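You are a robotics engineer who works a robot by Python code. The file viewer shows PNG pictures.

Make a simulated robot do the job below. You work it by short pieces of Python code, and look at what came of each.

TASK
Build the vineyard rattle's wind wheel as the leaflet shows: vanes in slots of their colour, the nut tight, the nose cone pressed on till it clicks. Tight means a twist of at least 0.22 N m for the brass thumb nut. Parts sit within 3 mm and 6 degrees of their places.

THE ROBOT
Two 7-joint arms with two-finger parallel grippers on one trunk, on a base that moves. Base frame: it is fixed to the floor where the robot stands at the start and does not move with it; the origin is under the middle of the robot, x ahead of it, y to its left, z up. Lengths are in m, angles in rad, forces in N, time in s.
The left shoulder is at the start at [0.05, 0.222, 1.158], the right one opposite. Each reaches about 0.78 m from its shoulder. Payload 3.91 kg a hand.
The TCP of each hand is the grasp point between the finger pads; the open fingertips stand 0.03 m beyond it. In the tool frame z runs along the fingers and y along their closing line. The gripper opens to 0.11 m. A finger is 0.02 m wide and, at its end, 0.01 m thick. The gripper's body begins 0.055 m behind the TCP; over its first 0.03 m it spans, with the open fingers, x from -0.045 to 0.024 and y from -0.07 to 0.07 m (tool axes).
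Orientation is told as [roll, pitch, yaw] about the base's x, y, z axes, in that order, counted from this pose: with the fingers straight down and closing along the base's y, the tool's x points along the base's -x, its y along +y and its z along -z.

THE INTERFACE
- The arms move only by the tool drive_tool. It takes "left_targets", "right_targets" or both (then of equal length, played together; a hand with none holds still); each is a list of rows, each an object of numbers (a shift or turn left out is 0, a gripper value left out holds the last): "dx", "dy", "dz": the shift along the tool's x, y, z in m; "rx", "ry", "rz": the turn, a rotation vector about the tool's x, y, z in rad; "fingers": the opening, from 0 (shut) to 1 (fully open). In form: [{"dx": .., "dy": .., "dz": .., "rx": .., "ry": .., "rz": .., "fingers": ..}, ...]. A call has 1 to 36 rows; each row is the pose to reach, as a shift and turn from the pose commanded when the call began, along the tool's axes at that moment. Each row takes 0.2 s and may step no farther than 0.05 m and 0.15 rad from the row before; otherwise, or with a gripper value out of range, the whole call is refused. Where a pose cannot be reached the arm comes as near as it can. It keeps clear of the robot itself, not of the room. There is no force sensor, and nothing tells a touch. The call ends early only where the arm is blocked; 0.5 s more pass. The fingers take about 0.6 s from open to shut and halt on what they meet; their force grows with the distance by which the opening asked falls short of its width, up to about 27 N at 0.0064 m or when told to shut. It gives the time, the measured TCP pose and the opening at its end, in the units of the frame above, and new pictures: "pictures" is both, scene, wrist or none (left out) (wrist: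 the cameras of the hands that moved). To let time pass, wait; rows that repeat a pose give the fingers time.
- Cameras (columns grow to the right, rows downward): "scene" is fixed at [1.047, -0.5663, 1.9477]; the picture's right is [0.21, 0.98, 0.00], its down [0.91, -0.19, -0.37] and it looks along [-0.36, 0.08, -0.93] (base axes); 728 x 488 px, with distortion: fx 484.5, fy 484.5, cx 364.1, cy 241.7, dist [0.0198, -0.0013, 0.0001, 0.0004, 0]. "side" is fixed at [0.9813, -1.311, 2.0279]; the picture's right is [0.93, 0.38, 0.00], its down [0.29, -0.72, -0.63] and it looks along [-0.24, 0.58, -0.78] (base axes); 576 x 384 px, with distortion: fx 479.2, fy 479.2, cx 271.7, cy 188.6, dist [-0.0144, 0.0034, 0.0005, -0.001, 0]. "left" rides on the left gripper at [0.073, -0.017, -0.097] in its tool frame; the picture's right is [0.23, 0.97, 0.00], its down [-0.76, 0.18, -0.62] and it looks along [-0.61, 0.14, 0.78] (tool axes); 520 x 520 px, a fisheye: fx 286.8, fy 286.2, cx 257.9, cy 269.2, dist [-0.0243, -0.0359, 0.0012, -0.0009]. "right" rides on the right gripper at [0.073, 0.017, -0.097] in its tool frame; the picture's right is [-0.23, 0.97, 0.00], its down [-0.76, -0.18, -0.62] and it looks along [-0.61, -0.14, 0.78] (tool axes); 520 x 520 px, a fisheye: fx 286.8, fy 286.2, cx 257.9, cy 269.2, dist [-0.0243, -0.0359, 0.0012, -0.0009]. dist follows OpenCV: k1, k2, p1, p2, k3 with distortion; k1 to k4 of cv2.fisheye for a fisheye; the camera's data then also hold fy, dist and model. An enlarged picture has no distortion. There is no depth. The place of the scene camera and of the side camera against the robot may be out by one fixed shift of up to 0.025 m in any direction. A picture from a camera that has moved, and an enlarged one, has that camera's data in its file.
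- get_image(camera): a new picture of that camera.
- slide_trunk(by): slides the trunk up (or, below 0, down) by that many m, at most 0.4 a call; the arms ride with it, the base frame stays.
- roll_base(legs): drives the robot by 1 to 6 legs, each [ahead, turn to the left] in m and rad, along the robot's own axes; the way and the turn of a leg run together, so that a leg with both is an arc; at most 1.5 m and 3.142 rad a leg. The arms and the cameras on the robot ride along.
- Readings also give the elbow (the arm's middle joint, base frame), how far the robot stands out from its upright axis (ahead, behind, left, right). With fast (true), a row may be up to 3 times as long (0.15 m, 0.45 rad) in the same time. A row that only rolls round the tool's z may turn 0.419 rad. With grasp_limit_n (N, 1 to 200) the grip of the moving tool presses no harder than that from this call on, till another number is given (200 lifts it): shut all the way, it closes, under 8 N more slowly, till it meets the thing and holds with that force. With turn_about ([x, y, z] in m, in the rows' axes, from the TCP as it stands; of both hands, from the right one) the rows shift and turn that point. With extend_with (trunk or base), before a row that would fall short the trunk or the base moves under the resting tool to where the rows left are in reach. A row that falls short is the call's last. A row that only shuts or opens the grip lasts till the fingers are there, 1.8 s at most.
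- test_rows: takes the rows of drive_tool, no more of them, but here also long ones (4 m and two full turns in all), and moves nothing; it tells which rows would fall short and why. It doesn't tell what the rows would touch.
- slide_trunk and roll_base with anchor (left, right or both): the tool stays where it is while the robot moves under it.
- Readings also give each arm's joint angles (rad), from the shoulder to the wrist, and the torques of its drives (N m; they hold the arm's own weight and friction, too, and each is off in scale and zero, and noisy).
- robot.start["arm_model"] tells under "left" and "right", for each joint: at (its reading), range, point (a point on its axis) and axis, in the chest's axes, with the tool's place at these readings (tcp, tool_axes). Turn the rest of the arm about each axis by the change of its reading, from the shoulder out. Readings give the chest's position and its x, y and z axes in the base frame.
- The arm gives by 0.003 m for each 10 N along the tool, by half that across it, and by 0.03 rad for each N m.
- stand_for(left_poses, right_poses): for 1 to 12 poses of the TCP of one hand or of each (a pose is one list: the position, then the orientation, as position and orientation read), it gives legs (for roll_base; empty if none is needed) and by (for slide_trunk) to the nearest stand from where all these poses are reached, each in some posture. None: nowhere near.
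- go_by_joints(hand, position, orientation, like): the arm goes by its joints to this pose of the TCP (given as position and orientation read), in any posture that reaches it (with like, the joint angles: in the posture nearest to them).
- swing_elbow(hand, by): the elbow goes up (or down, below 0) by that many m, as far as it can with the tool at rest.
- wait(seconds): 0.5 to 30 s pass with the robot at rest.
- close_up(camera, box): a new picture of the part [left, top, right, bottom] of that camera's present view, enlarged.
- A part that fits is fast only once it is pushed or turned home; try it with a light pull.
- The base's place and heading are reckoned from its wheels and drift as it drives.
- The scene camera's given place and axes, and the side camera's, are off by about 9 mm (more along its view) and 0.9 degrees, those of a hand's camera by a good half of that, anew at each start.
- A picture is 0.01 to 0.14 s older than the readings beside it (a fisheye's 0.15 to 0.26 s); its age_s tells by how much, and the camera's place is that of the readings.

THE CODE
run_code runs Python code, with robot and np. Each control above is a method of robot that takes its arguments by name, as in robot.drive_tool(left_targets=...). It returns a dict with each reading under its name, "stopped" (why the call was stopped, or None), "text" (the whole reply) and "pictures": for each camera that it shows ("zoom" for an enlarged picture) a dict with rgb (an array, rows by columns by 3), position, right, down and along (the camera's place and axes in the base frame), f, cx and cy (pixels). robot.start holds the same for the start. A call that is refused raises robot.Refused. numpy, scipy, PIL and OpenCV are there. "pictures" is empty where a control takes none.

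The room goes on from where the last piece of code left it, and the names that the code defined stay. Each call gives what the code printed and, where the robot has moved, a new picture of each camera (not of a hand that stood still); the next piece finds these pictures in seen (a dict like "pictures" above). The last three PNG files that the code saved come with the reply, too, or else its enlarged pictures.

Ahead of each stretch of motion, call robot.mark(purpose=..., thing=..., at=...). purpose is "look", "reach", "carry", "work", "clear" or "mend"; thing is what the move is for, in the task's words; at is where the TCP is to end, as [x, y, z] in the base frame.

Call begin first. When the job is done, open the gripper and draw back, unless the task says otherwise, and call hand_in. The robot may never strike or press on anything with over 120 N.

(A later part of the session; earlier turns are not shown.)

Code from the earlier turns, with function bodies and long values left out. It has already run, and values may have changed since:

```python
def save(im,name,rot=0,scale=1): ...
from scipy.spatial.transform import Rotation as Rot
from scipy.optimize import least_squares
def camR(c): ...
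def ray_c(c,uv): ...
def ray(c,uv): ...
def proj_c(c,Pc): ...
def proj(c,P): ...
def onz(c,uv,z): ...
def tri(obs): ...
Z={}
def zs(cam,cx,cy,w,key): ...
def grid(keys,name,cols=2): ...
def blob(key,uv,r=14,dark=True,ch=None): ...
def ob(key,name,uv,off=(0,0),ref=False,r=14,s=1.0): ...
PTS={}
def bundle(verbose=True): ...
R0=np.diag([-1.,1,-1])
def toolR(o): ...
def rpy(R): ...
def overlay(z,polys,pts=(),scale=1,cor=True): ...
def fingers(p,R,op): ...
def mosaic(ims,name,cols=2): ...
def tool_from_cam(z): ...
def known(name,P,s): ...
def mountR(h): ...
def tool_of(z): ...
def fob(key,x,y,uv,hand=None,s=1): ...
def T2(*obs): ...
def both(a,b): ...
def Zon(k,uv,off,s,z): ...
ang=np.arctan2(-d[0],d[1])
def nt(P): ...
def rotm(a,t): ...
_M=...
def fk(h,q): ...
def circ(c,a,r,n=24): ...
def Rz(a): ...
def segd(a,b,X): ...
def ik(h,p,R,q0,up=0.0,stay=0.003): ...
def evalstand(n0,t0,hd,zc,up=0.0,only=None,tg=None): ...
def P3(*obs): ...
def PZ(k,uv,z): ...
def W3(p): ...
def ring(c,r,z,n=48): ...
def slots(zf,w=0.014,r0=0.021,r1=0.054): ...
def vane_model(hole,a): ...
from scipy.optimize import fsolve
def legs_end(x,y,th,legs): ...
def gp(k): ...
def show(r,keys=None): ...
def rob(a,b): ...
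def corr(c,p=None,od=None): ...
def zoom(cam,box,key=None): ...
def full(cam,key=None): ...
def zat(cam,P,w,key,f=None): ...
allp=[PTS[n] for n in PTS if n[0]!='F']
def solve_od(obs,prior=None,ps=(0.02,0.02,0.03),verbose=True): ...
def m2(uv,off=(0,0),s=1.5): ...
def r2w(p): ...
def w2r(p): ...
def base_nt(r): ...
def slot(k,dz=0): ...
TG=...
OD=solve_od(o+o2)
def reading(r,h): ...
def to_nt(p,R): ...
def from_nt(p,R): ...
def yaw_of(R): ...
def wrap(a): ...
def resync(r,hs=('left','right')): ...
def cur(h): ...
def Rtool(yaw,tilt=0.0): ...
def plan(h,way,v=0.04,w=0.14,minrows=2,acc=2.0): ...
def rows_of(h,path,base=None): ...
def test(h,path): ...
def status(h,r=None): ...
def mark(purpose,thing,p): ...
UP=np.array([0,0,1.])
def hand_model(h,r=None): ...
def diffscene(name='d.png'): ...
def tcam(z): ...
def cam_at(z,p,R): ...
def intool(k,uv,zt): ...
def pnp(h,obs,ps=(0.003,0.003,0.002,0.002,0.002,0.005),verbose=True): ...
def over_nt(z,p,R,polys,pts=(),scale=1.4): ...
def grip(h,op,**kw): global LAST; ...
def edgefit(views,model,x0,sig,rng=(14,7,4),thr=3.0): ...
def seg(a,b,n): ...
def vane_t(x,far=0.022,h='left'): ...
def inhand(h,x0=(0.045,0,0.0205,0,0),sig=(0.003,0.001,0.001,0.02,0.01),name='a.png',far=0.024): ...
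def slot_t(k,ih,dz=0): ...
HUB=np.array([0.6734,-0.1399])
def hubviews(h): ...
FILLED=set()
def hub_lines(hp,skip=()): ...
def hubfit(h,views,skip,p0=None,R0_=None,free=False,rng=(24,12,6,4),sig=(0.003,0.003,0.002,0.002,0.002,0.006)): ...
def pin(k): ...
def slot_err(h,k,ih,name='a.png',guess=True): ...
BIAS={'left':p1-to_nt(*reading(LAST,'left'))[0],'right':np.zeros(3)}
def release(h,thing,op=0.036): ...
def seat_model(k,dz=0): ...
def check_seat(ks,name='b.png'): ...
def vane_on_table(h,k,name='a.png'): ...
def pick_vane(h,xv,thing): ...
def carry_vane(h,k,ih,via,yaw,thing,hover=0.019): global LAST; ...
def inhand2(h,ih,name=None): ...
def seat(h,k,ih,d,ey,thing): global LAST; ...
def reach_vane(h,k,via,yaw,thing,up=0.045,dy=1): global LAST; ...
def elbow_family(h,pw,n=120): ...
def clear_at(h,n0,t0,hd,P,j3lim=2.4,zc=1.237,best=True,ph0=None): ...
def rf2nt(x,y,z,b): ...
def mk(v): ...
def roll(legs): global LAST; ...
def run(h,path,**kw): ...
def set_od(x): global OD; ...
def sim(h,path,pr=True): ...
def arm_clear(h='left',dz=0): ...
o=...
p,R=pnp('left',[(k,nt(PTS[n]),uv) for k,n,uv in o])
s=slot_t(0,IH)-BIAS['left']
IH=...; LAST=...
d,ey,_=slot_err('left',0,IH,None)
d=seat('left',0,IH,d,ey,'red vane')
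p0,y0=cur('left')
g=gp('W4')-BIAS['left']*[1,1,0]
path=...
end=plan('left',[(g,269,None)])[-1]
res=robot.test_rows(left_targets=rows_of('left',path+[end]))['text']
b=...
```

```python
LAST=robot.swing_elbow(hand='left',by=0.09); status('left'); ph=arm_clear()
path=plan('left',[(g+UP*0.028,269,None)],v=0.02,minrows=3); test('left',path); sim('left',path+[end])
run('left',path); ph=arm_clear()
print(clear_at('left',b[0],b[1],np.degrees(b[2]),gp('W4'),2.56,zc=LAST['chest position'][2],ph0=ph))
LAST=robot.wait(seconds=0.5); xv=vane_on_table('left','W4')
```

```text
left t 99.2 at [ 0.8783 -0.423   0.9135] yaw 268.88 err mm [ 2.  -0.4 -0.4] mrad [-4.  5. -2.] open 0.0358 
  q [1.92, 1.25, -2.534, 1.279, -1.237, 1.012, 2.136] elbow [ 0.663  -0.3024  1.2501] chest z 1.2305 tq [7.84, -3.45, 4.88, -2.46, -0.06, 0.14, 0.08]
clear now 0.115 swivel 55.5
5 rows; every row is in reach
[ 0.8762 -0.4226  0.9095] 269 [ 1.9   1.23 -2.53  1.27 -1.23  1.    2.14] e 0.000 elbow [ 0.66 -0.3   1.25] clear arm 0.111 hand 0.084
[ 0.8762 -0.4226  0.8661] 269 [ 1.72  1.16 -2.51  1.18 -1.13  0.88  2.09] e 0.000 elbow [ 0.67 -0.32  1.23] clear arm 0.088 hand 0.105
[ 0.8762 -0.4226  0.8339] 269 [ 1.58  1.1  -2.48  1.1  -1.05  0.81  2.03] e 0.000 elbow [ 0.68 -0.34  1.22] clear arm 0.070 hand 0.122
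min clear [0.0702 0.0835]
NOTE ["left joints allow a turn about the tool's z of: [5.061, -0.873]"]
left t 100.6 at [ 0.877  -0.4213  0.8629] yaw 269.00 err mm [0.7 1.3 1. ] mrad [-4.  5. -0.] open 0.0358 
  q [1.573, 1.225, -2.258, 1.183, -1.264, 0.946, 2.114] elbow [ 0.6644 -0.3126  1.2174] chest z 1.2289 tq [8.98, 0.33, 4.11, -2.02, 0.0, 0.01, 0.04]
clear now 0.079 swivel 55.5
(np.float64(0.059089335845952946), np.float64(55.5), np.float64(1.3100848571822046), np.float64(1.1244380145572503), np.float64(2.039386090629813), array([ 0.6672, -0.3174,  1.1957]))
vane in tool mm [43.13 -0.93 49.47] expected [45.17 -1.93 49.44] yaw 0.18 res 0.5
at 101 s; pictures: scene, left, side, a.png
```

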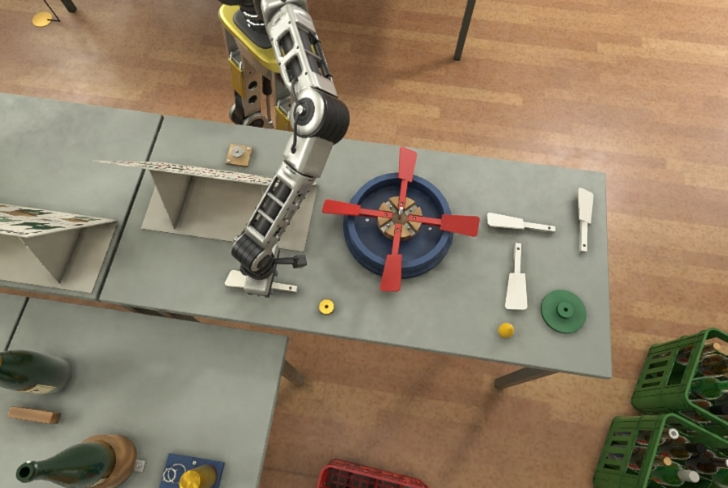

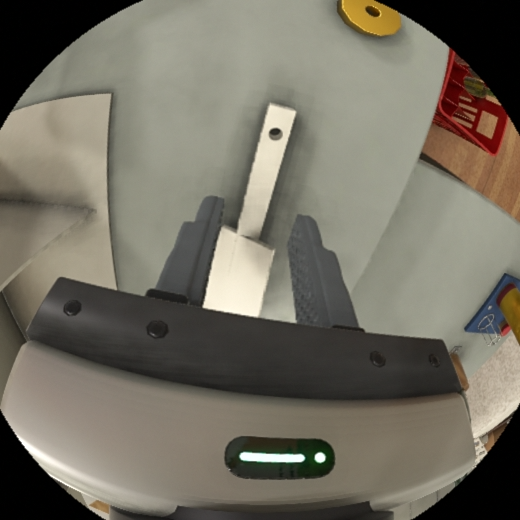

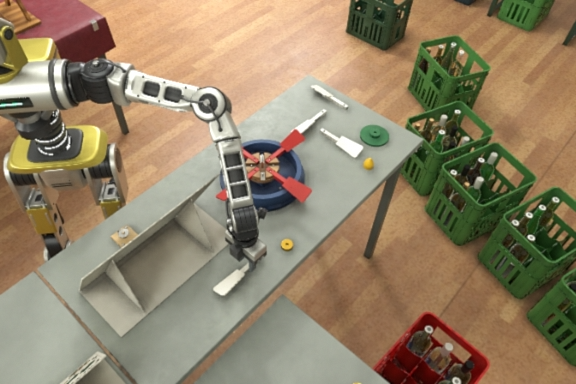

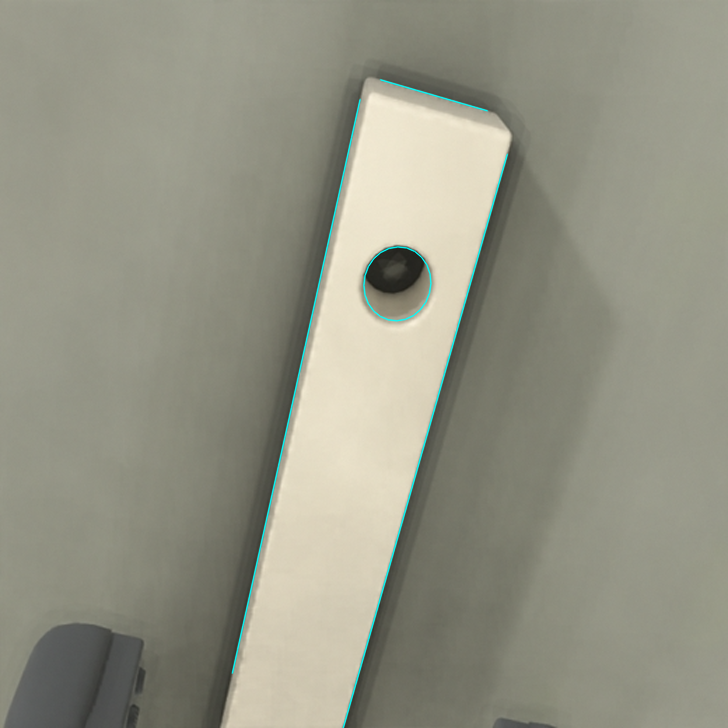

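```python
IH=pick_vane('left',xv,'white vane'); arm_clear()
p0,y0=cur('left')
sim('left',plan('left',[(p0+UP*0.04,y0+1,None),((0.86,-0.33,0.935),None,None),(slot(3,0.06),314,None),(slot(3,0.02),315,None)]))
d,ey,_=carry_vane('left',3,IH,[((0.86,-0.33,0.935),None,None)],315,'white vane',hover=0.021)
IH2,_=inhand2('left',IH,'b.png')
```

```text
NOTE ["left joints allow a turn about the tool's z of: [5.061, -0.873]"]
left t 102.1 at [ 0.8749 -0.4234  0.8357] yaw 268.88 err mm [-0.3  1.   2.6] mrad [-4.  5.  1.] open 0.0358 
  q [1.421, 1.182, -2.169, 1.119, -1.246, 0.892, 2.094] elbow [ 0.6708 -0.3224  1.2002] chest z 1.2305 tq [8.85, 2.15, 3.82, -1.78, -0.09, -0.01, 0.12]
left opening 0.013 t 102.7 
in hand mm [45.18 -0.19 21.09] yaw,pitch deg [-0.03 -0.07] res px 0.46
clear now 0.063 swivel 52.50000000000001
[ 0.8751 -0.4244  0.843 ] 269 [ 1.45  1.18 -2.17  1.13 -1.27  0.92  2.11] e 0.000 elbow [ 0.67 -0.32  1.2 ] clear arm 0.066 hand 0.116
[ 0.8678 -0.3692  0.9222] 281 [ 1.68  1.45 -2.12  1.31 -1.43  1.15  2.28] e 0.000 elbow [ 0.63 -0.25  1.23] clear arm 0.107 hand 0.071
[ 0.8164 -0.2707  0.9405] 299 [ 1.73  1.79 -2.02  1.46 -1.57  1.27  2.45] e 0.000 elbow [ 0.55 -0.19  1.21] clear arm 0.138 hand 0.064
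[ 0.73   -0.1965  0.943 ] 314 [ 1.66  2.15 -1.92  1.66 -1.65  1.3   2.58] e 0.000 elbow [ 0.46 -0.15  1.21] clear arm 0.182 hand 0.120
[ 0.73   -0.1965  0.9045] 315 [ 1.7   2.11 -2.07  1.61 -1.66  1.19  2.59] e 0.000 elbow [ 0.47 -0.15  1.2 ] clear arm 0.171 hand 0.118
min clear [0.0661 0.0585]
12 rows; every row is in reach
NOTE ["left joints allow a turn about the tool's z of: [5.585, -0.349]"]
left t 105.6 at [ 0.7305 -0.1979  0.9051] yaw 315.18 err mm [-1.1  0.   0.8] mrad [-4.  3.  3.] open 0.013 
  q [1.759, 2.131, -2.084, 1.607, -1.686, 1.225, 2.585] elbow [ 0.465  -0.1541  1.194 ] chest z 1.2304 tq [-1.43, -2.44, 5.95, 0.23, -0.03, 0.06, 0.06]
true [ 0.7294 -0.197   0.9062] minus cmd mm [-2.19  0.9   1.86] mrad [-5.8  1.6  2.2] res px 0.5 []
hole->pin mm [  0.91   0.82 -20.97] yaw deg -0.16 slope deg 0.24
in hand mm [45.2  -0.37 21.08] yaw,pitch deg [-0.   -0.07] res px 0.39
at 106 s; pictures: scene, left, side, a.png, b.png
```

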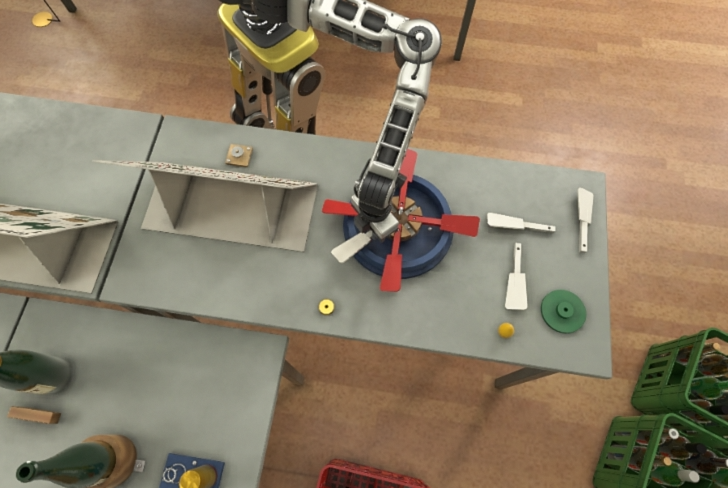

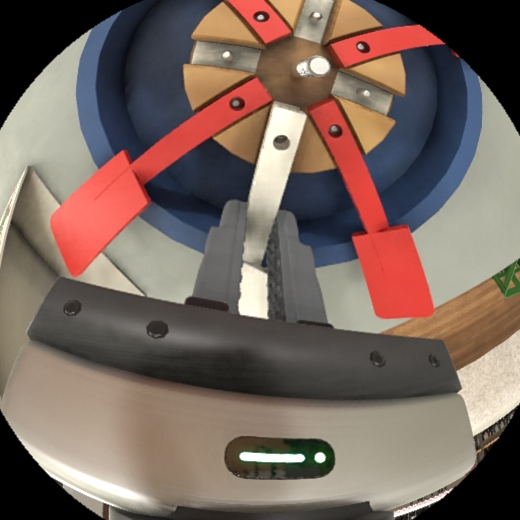

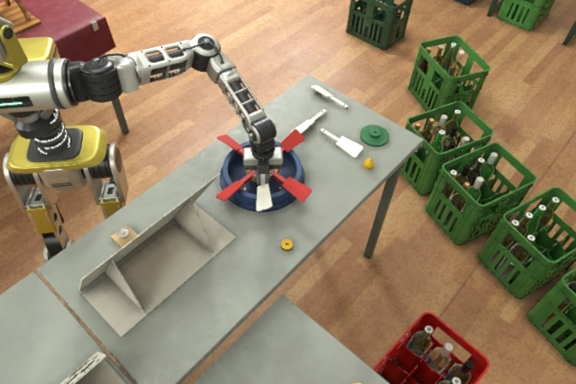

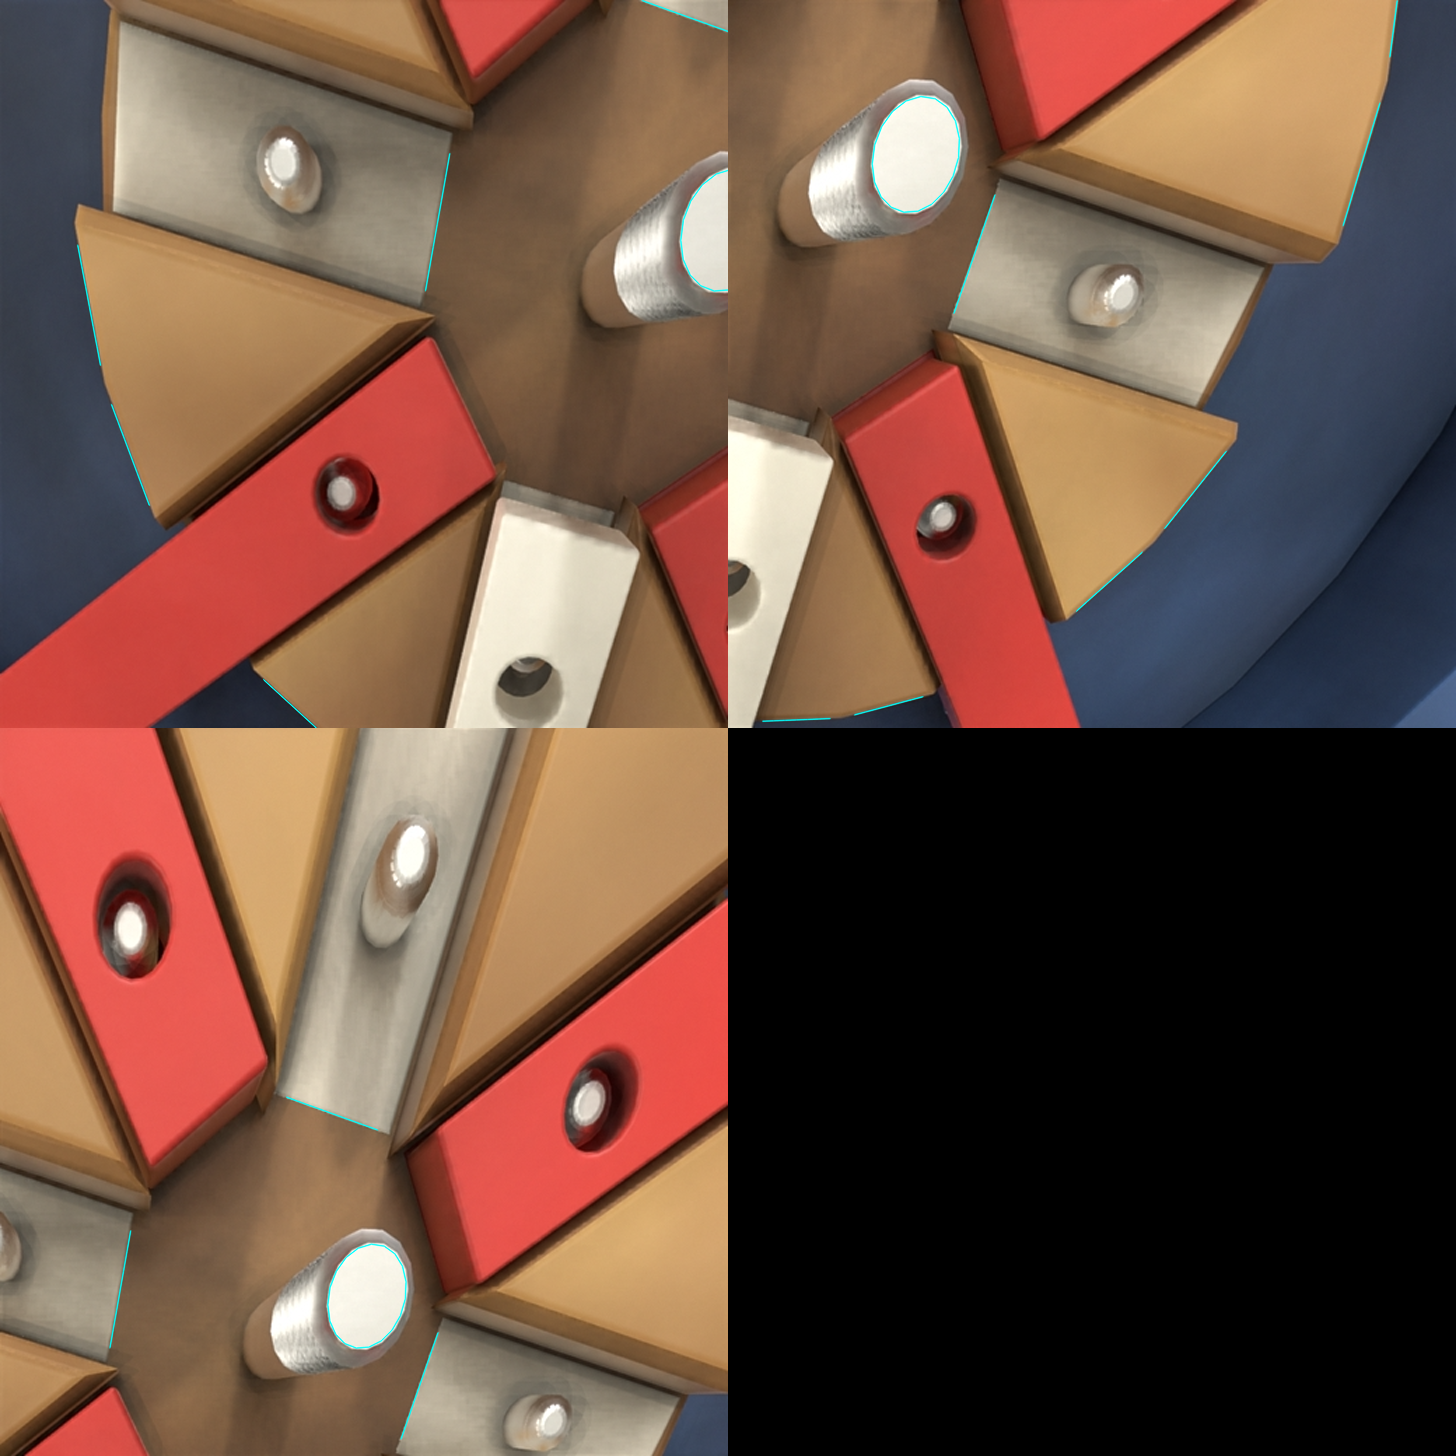

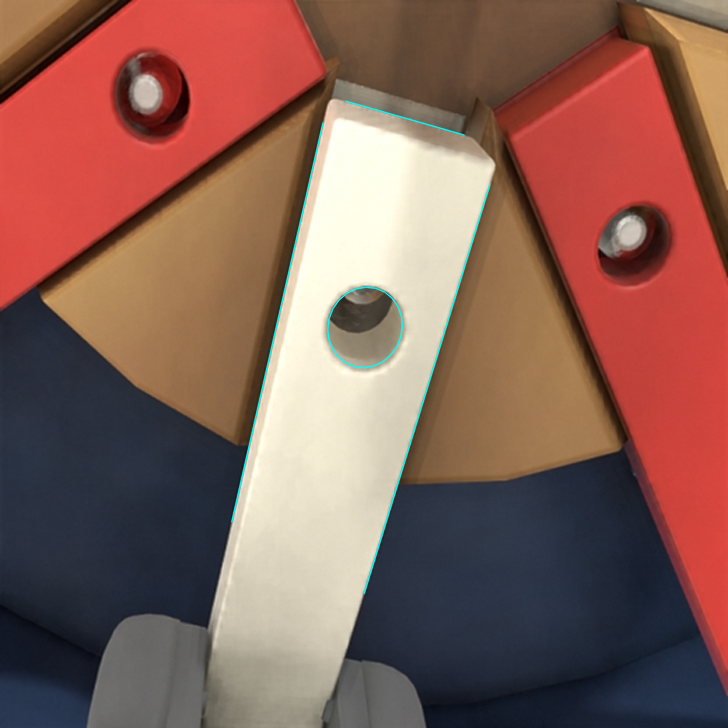

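```python
d=seat('left',3,IH,d,ey,'white vane')
def reach_ok(n0,t0,hd,P,yaw,zc):
    """ask the robot whether a pose would be in reach from another stand"""
    bx,by,bh=LAST['robot x, y, heading']; q=Rz(-np.radians(hd))@(np.array(P)-[n0,t0,0]); p=Rz(bh)@q+[bx,by,0]; p[2]+=LAST['chest position'][2]-zc
    r=robot.stand_for(left_poses=[[*map(float,p),0,0,float(wrap(np.radians(yaw-hd)+bh))]]); return (r['legs'],r['by'])
TD=[t for t in TG if t[1] in('W1','p1','W2','p7','W3','p5','nut','cone','disc')]+[('left','wash',(0.532,-0.589,0.848),90),('left','stud',(*HUB,0.94),180)]
for n0,t0,hd in [(0.232,-0.25,-35),(0.228,-0.23,-42)]:
    print(n0,t0,hd)
    for h,nm,P,yaw in TD:
        sh=rf2nt(0.05,0.222,1.235,(n0,t0,np.radians(hd))); v=np.array(P)+UP*0.19-sh
        print(nm,'hor %.3f 3d %.3f dir %.0f'%(np.hypot(*v[:2]),np.linalg.norm(v),np.degrees(np.arctan2(v[1],v[0]))-hd),reach_ok(n0,t0,hd,P,yaw,1.235))
```

```text
NOTE ["left joints allow a turn about the tool's z of: [5.585, -0.349]"]
left t 107.5 at [ 0.7322 -0.1961  0.8861] yaw 315.18 err mm [-0.3  1.1  1.9] mrad [-8. -1.  6.] open 0.013 
  q [1.775, 2.11, -2.157, 1.569, -1.677, 1.159, 2.574] elbow [ 0.4701 -0.1572  1.1924] chest z 1.2316 tq [-1.66, -2.16, 4.48, 0.14, 0.16, -0.09, 0.0]
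in hand mm [45.21 -0.4  21.08] yaw,pitch deg [-0.14 -0.07] res px 0.5
true [ 0.7298 -0.1953  0.8883] minus cmd mm [-2.7   1.93  4.17] mrad [-7.4 -1.2  5.2] res px 0.57 []
hole->pin mm [ 0.51 -0.88 -2.97] yaw deg -0.17 slope deg 0.42
0.232 -0.25 -35
W1 hor 0.366 3d 0.422 dir 87 ([], 0.0)
p1 hor 0.238 3d 0.287 dir 10 ([], 0.0)
W2 hor 0.472 3d 0.517 dir 98 ([], -0.2)
p7 hor 0.217 3d 0.270 dir 39 ([], 0.0)
W3 hor 0.425 3d 0.475 dir 72 ([], 0.0)
p5 hor 0.330 3d 0.367 dir 37 ([], 0.0)
nut hor 0.540 3d 0.580 dir 15 ([[0.0, -1.571], [0.075, 0.0], [0.0, 1.047]], -0.2)
cone hor 0.553 3d 0.592 dir 60 ([[0.0, -0.785], [-0.1061, 0.0], [0.0, 0.524]], -0.2)
disc hor 0.570 3d 0.606 dir 76 ([[0.0, -0.927], [-0.375, 0.0], [0.0, 0.927]], -0.1)
wash hor 0.509 3d 0.546 dir -40 ([[0.0, -1.571], [0.075, 0.0], [0.0, 1.571]], -0.1)
stud hor 0.276 3d 0.296 dir 26 ([], 0.0)
0.228 -0.23 -42
W1 hor 0.359 3d 0.417 dir 96 ([], 0.0)
p1 hor 0.225 3d 0.277 dir 16 ([], 0.0)
W2 hor 0.468 3d 0.513 dir 106 ([], -0.2)
p7 hor 0.204 3d 0.259 dir 46 ([], 0.0)
W3 hor 0.416 3d 0.466 dir 81 ([], 0.0)
p5 hor 0.317 3d 0.355 dir 45 ([], 0.0)
nut hor 0.527 3d 0.568 dir 21 ([[0.0, -0.785], [-0.1061, 0.0], [0.0, 0.262]], -0.2)
cone hor 0.542 3d 0.581 dir 68 ([[0.0, -0.785], [-0.2121, 0.0], [0.0, 0.524]], -0.2)
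disc hor 0.561 3d 0.597 dir 84 ([[0.0, -0.785], [-0.2121, 0.0], [0.0, 0.785]], -0.1)
wash hor 0.505 3d 0.542 dir -34 ([[0.0, -1.571], [0.075, 0.0], [0.0, 1.571]], -0.1)
stud hor 0.263 3d 0.283 dir 33 ([], 0.0)
at 108 s; pictures: scene, left, side, a.png
```

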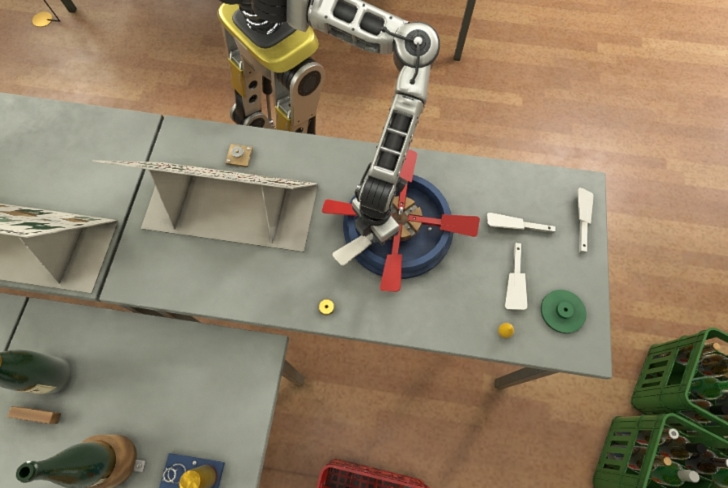

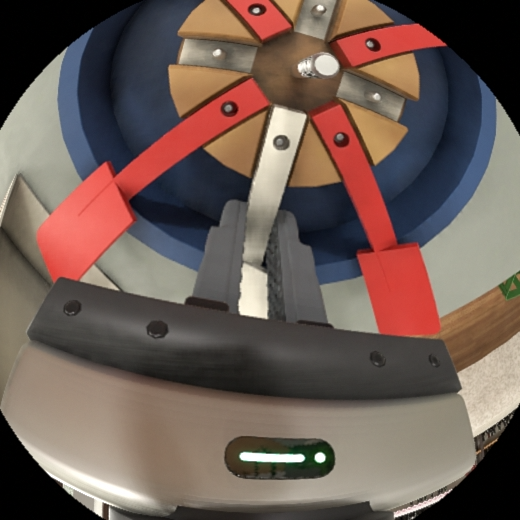

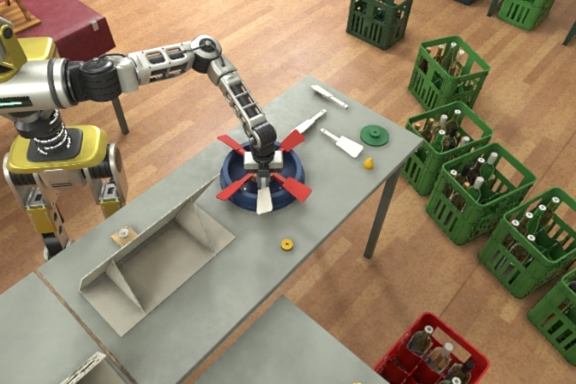

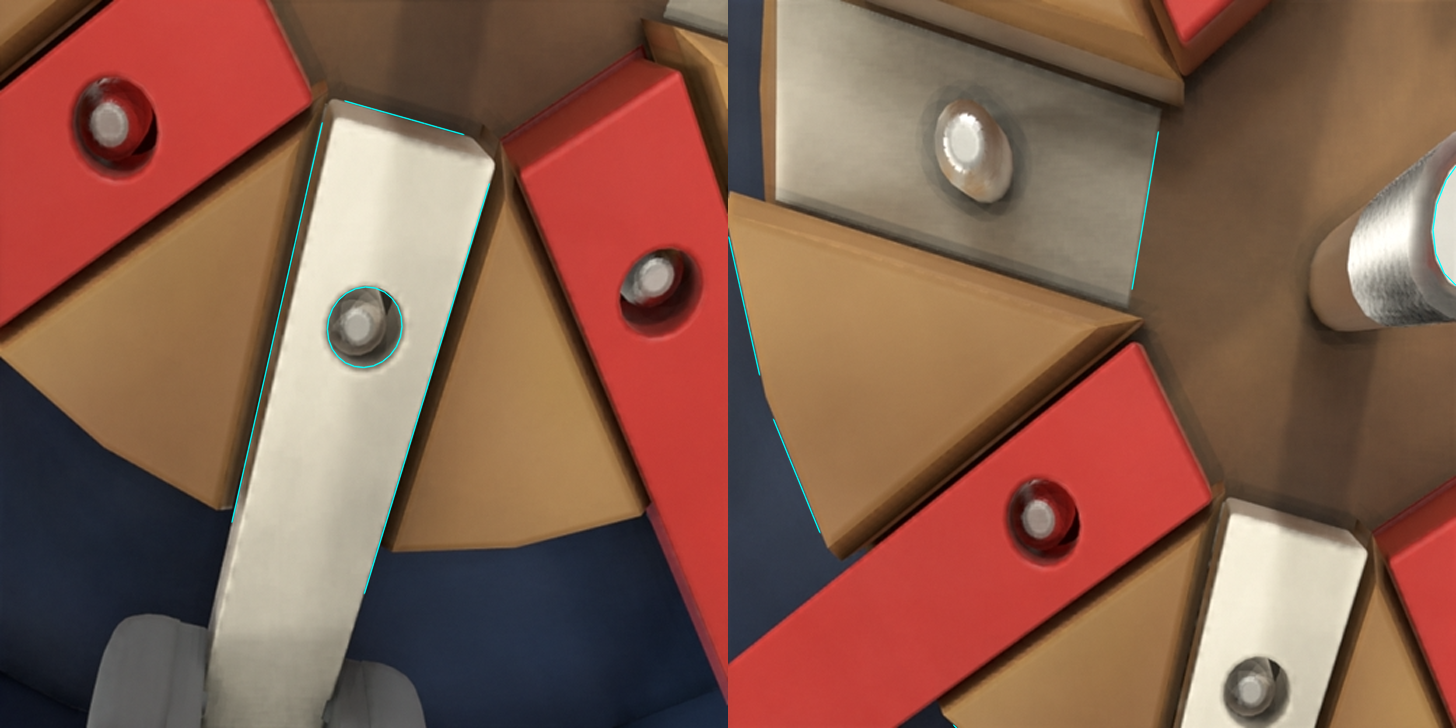

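```python
FILLED.add(3)
release('left','white vane')
b=base_nt(LAST); p0,y0=cur('left'); hp=rf2nt(0.07,0.575,1.135,b); print(b,hp)
path=plan('left',[(p0+UP*0.05,y0-1,None),(hp,275,None)])
res=robot.test_rows(left_targets=rows_of('left',path))['text']; print(res); sim('left',path)
bt=(b[0]+BIAS['left'][0],b[1]+BIAS['left'][1],b[2])
def mk(v): return [[0.0,float(v[0])],[float(v[1]),0.0],[0.0,float(np.radians(-42)-b[2]-v[0])]]
v=fsolve(lambda v:np.array(legs_end(*bt,mk(v))[:2])-[0.224,-0.217],[-0.9,-0.36]); print(mk(v))
if res=='every row is in reach':
    mark('reach','white vane',gp('W1')); run('left',path)
    assert LAST['left_opening']>0.03
    check_seat([0,2,3,4,6])
    roll(mk(v)); status('left')
```

```text
left opening 0.0358 t 108.1 
(np.float64(0.21727434409422527), np.float64(-0.5807466970852514), np.float64(-0.7003126350794037)) [ 0.6414 -0.1862  1.135 ]
every row is in reach
[ 0.7325 -0.1972  0.8932] 315 [ 1.77  2.1  -2.13  1.58 -1.68  1.18  2.58] e 0.000 elbow [ 0.47 -0.16  1.19] clear arm 0.168 hand 0.118
[ 0.7223 -0.196   0.9892] 309 [ 1.68  2.2  -1.77  1.73 -1.65  1.47  2.48] e 0.000 elbow [ 0.44 -0.15  1.21] clear arm 0.205 hand 0.130
[ 0.6756 -0.1903  1.0822] 289 [ 1.62  2.35 -1.44  1.88 -1.56  1.74  2.13] e 0.000 elbow [ 0.39 -0.14  1.22] clear arm 0.278 hand 0.071
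[ 0.6414 -0.1862  1.135 ] 275 [ 1.59  2.43 -1.25  1.93 -1.46  1.89  1.88] e 0.000 elbow [ 0.37 -0.15  1.23] clear arm 0.330 hand 0.116
min clear [0.168  0.0713]
[[0.0, -0.8956526267219405], [-0.36302544533309034, 0.0], [0.0, 0.8629269759637257]]
NOTE ["left joints allow a turn about the tool's z of: [4.887, -1.222]"]
left t 110.5 at [ 0.641  -0.1861  1.135 ] yaw 275.24 err mm [-0.4  0.1  0. ] mrad [ 2. -5.  4.] open 0.0358 
  q [1.51, 2.463, -1.232, 1.934, -1.417, 1.827, 1.866] elbow [ 0.3627 -0.1491  1.2495] chest z 1.2273 tq [-4.51, 0.62, 5.54, -1.05, 0.02, 0.08, 0.09]
[0.1558, -0.2907, -1.59] stopped in leg 3: the robot was blocked (the scanner: something stands in the base's way); the commanded pose is now the measured one t 120.7
base (np.float64(0.24200837757416044), np.float64(-0.2037760382962503), np.float64(-1.2243126350794036)) -70.14794679459033
left t 120.7 at [ 0.8041 -0.0684  1.1343] yaw 245.79 err mm [0. 0. 0.] mrad [0. 0. 0.] open 0.0358 
  q [1.508, 2.461, -1.236, 1.93, -1.415, 1.824, 1.864] elbow [0.5804 0.1    1.2483] chest z 1.2291 tq [-4.18, 0.83, 5.69, -0.93, -0.01, 0.03, 0.08]
at 121 s; pictures: scene, right, left, side, b.png
```

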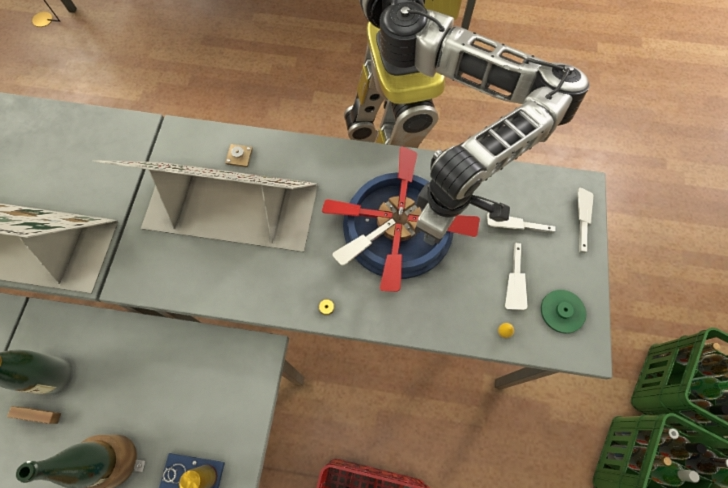

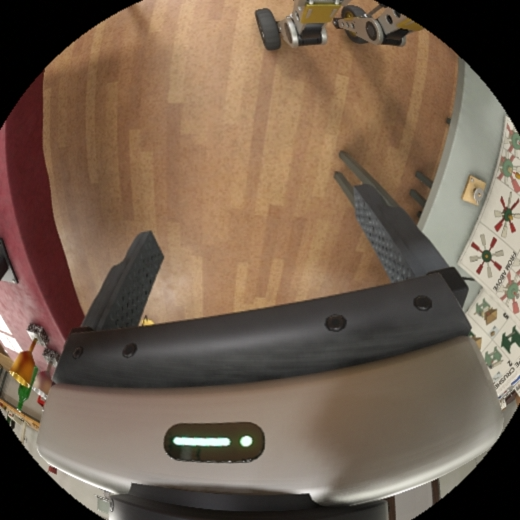

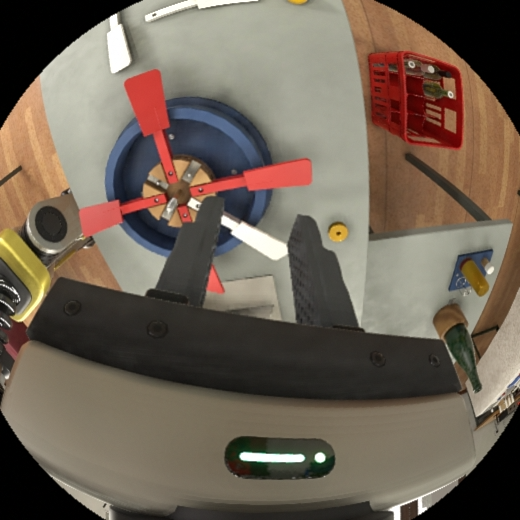

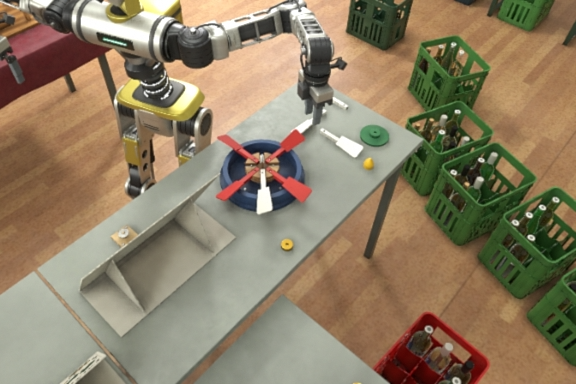

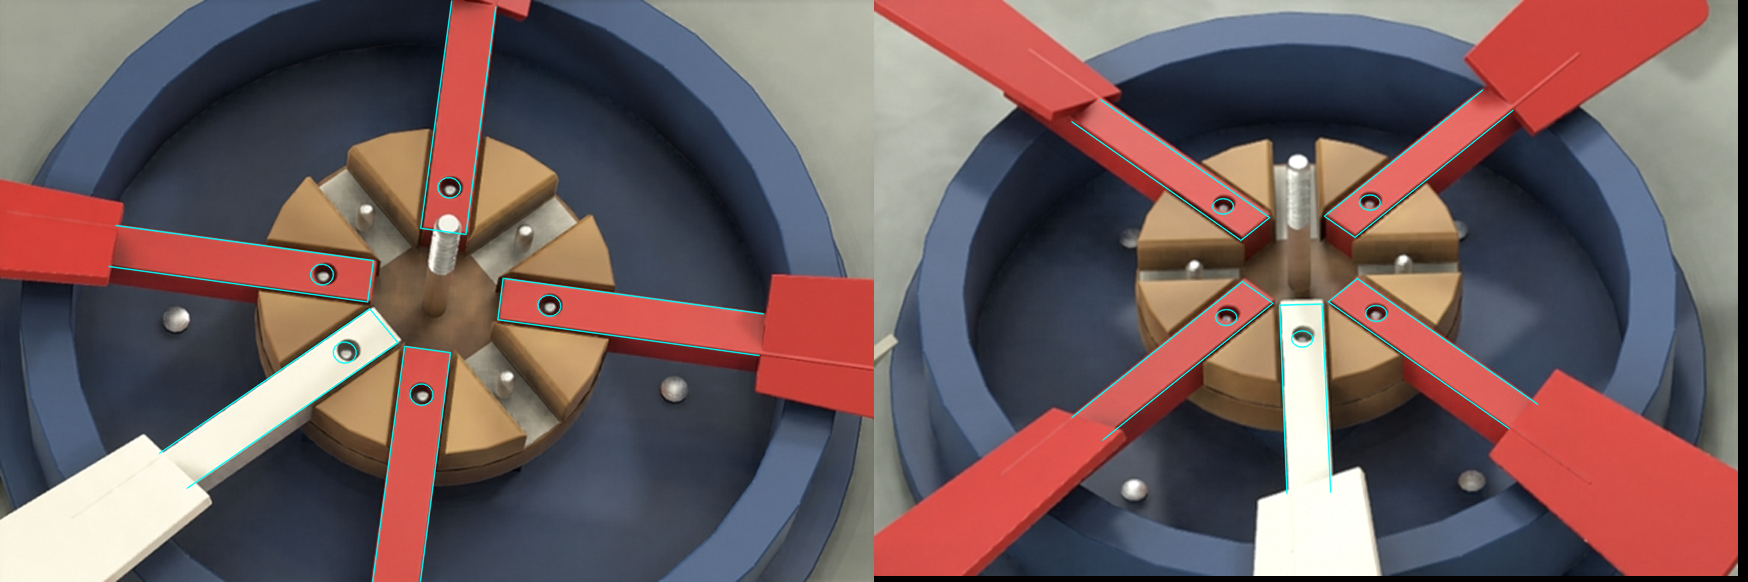

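```python
LAST=robot.wait(seconds=0.5)
fl=full('left'); zs('left',175,170,100,'A1'); zs('left',338,232,50,'A2'); zs('left',140,35,70,'A3')
p,R=to_nt(*reading(LAST,'left'))
mosaic([over_nt(Z[k],p,R,[],allp) for k in ['A1','A2','A3']],'a.png')
def best_posture(h,stand,P,yaw,zc=1.232):
    c=np.array([stand[0],stand[1],zc]); Q=Rz(np.radians(stand[2])); p=Q.T@(np.array(P)-c); best=None
    lo,hi=_M[h]['rg'][:,0],_M[h]['rg'][:,1]
    for j1 in (0.9,1.2,1.5,1.8):
        az=np.arctan2(p[1]-0.222,p[0]-0.05)
        def f(q):
            pp,RR,_,_=fk(h,q); return np.r_[pp-p,Rot.from_matrix(RR@R0.T).as_rotvec()*0.3,(q[0]-j1)*0.01]
        q0=np.array([j1,np.clip(az+0.6,-0.3,2.45),-2.1,1.5,-1.5,0.9,-1.5])
        s=least_squares(f,q0,bounds=(np.r_[lo[:6],-9],np.r_[hi[:6],9]),max_nfev=40); q=s.x.copy(); q[6]+=np.radians(yaw-stand[2])
        if np.linalg.norm(s.fun[:6])<0.001:
            m=min(np.min(np.minimum(q-lo,hi-q)),abs(q[5])-0.15)
            if best is None or m>best[0]: best=(m,q)
    return best
for st in [(0.224,-0.16,-40),(0.224,-0.16,-50),(0.224,-0.16,-58)]:
    print(st)
    for h,nm,P,yaw in TD+[('left','p7+',slot(7,0.06),135),('left','stud+',(*HUB,0.985),180)]:
        o=best_posture(h,st,P,yaw); print('  ',nm,None if o is None else (round(o[0],2),np.round(o[1],2)))
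```

```text
(0.224, -0.16, -40)
   W1 (np.float64(0.34), array([ 1.2 ,  2.06, -2.23,  1.91, -1.78,  0.59,  2.17]))
   p1 (np.float64(0.37), array([ 0.9 ,  1.04, -1.4 ,  2.14, -2.07,  1.41,  2.59]))
   W2 (np.float64(0.23), array([ 0.9 ,  1.97, -2.29,  1.5 , -0.62,  0.38, -0.59]))
   p7 (np.float64(0.19), array([ 1.5 ,  1.44, -2.19,  2.32, -2.09,  1.09,  0.93]))
   W3 (np.float64(0.35), array([ 1.2 ,  1.78, -2.06,  1.62, -1.51,  0.72, -2.66]))
   p5 (np.float64(0.58), array([ 1.2 ,  1.4 , -1.71,  1.93, -1.83,  1.12, -1.06]))
   nut None
   cone (np.float64(0.7), array([ 0.9 ,  1.27, -1.53,  0.74, -1.22,  1.03,  0.06]))
   disc (np.float64(0.63), array([ 0.9 ,  1.49, -1.93,  0.77, -0.72,  0.89, -0.33]))
   wash None
   stud (np.float64(0.35), array([ 1.5 ,  1.31, -1.88,  2.16, -1.8 ,  1.27,  1.59]))
   p7+ (np.float64(0.08), array([ 1.8 ,  1.55, -2.25,  2.43, -1.92,  1.28,  0.84]))
   stud+ (np.float64(0.3), array([ 1.8 ,  1.33, -2.04,  2.21, -1.68,  1.34,  1.58]))
(0.224, -0.16, -50)
   W1 (np.float64(0.19), array([ 1.2 ,  2.25, -2.37,  1.87, -1.66,  0.46,  2.02]))
   p1 (np.float64(0.25), array([ 1.2 ,  1.29, -1.82,  2.27, -2.07,  1.19,  2.75]))
   W2 (np.float64(0.1), array([ 1.5 ,  2.46, -2.39,  1.41, -1.31,  0.74, -0.36]))
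   p7 (np.float64(0.11), array([ 1.5 ,  1.75, -2.27,  2.4 , -2.18,  1.07,  0.89]))
   W3 (np.float64(0.25), array([ 1.5 ,  2.09, -2.3 ,  1.62, -1.57,  0.78, -2.76]))
   p5 (np.float64(0.48), array([ 1.2 ,  1.67, -1.81,  2.03, -1.83,  1.01, -1.05]))
   nut (np.float64(0.56), array([ 1.2 ,  0.69, -1.69,  0.6 , -1.43,  1.13,  0.77]))
   cone (np.float64(0.68), array([ 0.9 ,  1.49, -1.88,  0.82, -0.81,  0.87, -0.07]))
   disc (np.float64(0.11), array([ 0.9 ,  1.56, -2.45,  0.73, -0.03,  0.83, -0.67]))
   wash (np.float64(0.17), array([ 1.2 , -0.23, -1.63,  0.5 , -1.77,  1.27,  0.07]))
   stud (np.float64(0.23), array([ 1.8 ,  1.62, -2.21,  2.28, -1.86,  1.27,  1.58]))
   p7+ None
   stud+ (np.float64(0.18), array([ 1.8 ,  1.67, -2.03,  2.33, -1.75,  1.42,  1.55]))
(0.224, -0.16, -58)
   W1 (np.float64(0.0), array([ 1.4 ,  2.57, -2.42,  1.81, -1.66,  0.63,  1.81]))
   p1 (np.float64(0.16), array([ 1.5 ,  1.48, -2.22,  2.35, -2.12,  1.09,  2.81]))
   W2 (np.float64(0.0), array([ 1.48,  2.57, -2.48,  1.3 , -1.1 ,  0.7 , -0.55]))
   p7 (np.float64(0.07), array([ 1.8 ,  2.2 , -2.49,  2.45, -2.25,  1.24,  0.65]))
   W3 (np.float64(0.13), array([ 1.5 ,  2.28, -2.33,  1.58, -1.52,  0.76, -2.87]))
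   p5 (np.float64(0.43), array([ 1.5 ,  1.93, -2.12,  2.08, -1.88,  1.03, -1.11]))
   nut (np.float64(0.8), array([ 1.2 ,  0.97, -1.77,  0.85, -1.39,  1.05,  0.86]))
   cone (np.float64(0.35), array([ 0.9 ,  1.58, -2.21,  0.82, -0.37,  0.79, -0.3 ]))
   disc (np.float64(0.0), array([ 1.99,  2.06, -2.57,  0.63, -1.16,  1.06, -0.43]))
   wash (np.float64(0.48), array([ 1.2 ,  0.07, -1.61,  0.87, -1.82,  1.29,  0.28]))
   stud (np.float64(0.16), array([ 1.8 ,  1.93, -2.19,  2.35, -1.92,  1.35,  1.5 ]))
   p7+ None
   stud+ (np.float64(0.11), array([ 1.8 ,  1.97, -2.  ,  2.41, -1.79,  1.49,  1.48]))
at 121 s; pictures: scene, side, a.png
```

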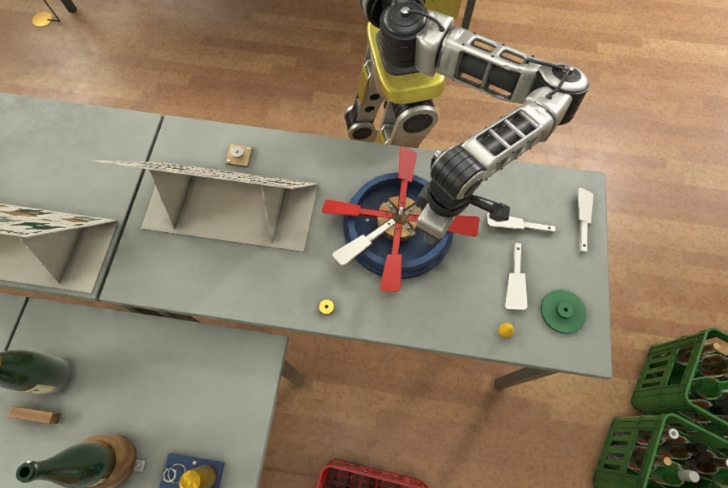

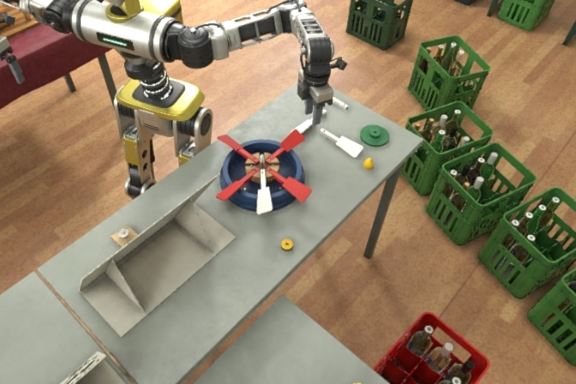

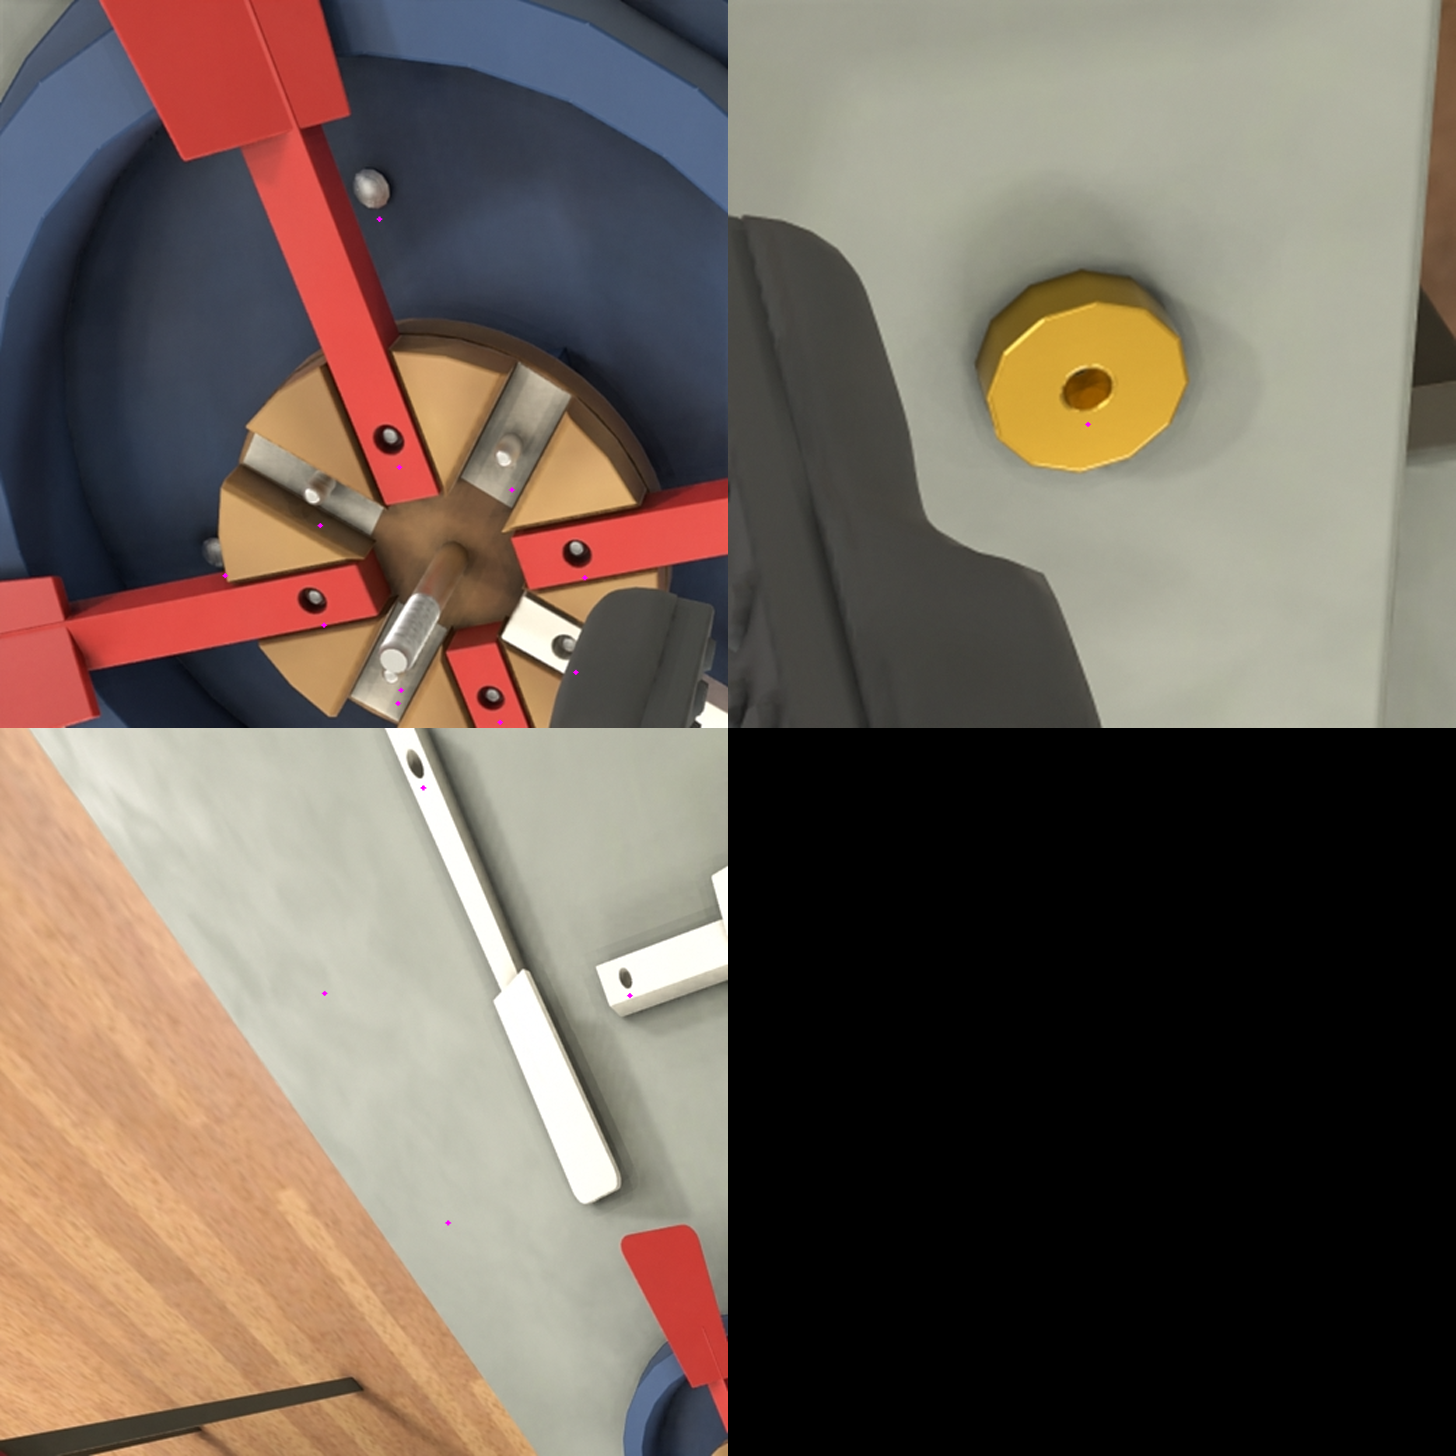

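```python
def relocate(obs,h='left'):
    """update the base offset from known nt points seen by a hand camera"""
    p,R=pnp(h,obs,ps=(0.02,0.02,0.002,0.002,0.002,0.03)); pr,Rr=reading(LAST,h)
    th=yaw_of(Rz(ang)@R)-yaw_of(Rr); th=wrap(th); t=W3(p)-Rz(th)@pr
    set_od([t[0],t[1],th]); BIAS[h]=np.array([0,0,t[2]]); b=base_nt(LAST); print('OD',OD,'dz',t[2],'base',np.round(b,4),np.degrees(b[2])); return b
o=[('A1','p6',m2((390,436),s=1.4)),('A1','p5',m2((504,458),s=1.4)),('A1','p7',m2((312,496),s=1.4)),('A1','p0',m2((316,597),s=1.4)),('A1','p4',m2((577,549),s=1.4)),('A1','p2',m2((492,694),s=1.4)),('A1','dL',m2((372,188),s=1.4)),('A1','stud',m2((394,660),s=1.4)),('A2','nut',m2((1087,389),(728,0),1.4)),('A3','W1',m2((415,764),(0,728),1.4)),('A3','W3',m2((625,978),(0,728),1.4))]
b=relocate([(k,nt(PTS[n]),uv) for k,n,uv in o])
L=(b[0]-0.222)/np.cos(b[2]); print(L,legs_end(*b,[[-L,0]]))
mark('reach','white vane',gp('W1'))
roll([[-float(L),0.0],[0.0,float(np.radians(-40)-b[2])]]); status('left')
```

```text
true [ 0.8041 -0.0753  1.1361] minus cmd mm [ 0.07 -6.81  1.82] mrad [0.4 1.  0. ] res [0.2  0.29 0.14 0.11 0.23 0.61 0.23 0.43 0.27 0.09 0.12]
OD [-0.0051  0.0074  0.0071] dz 0.0018233637558660032 base [ 0.2421 -0.2106 -1.2243] -70.14572692797887
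0.05914040396677751 (np.float64(0.222), np.float64(-0.15498694043363906), np.float64(-1.2242738910980786))
[0.1581, -0.2287, -1.055] None t 123.8
base (np.float64(0.22206078140132993), np.float64(-0.15188987629682668), np.float64(-0.6892738910980786)) -39.49248488847983
left t 123.8 at [0.638  0.2473 1.1354] yaw 276.05 err mm [0. 0. 0.] mrad [0. 0. 0.] open 0.0358 
  q [1.506, 2.461, -1.234, 1.932, -1.414, 1.822, 1.866] elbow [0.3605 0.2816 1.2506] chest z 1.2289 tq [-4.83, 0.32, 5.76, -1.06, -0.03, 0.04, 0.11]
at 124 s; pictures: scene, right, left, side
```

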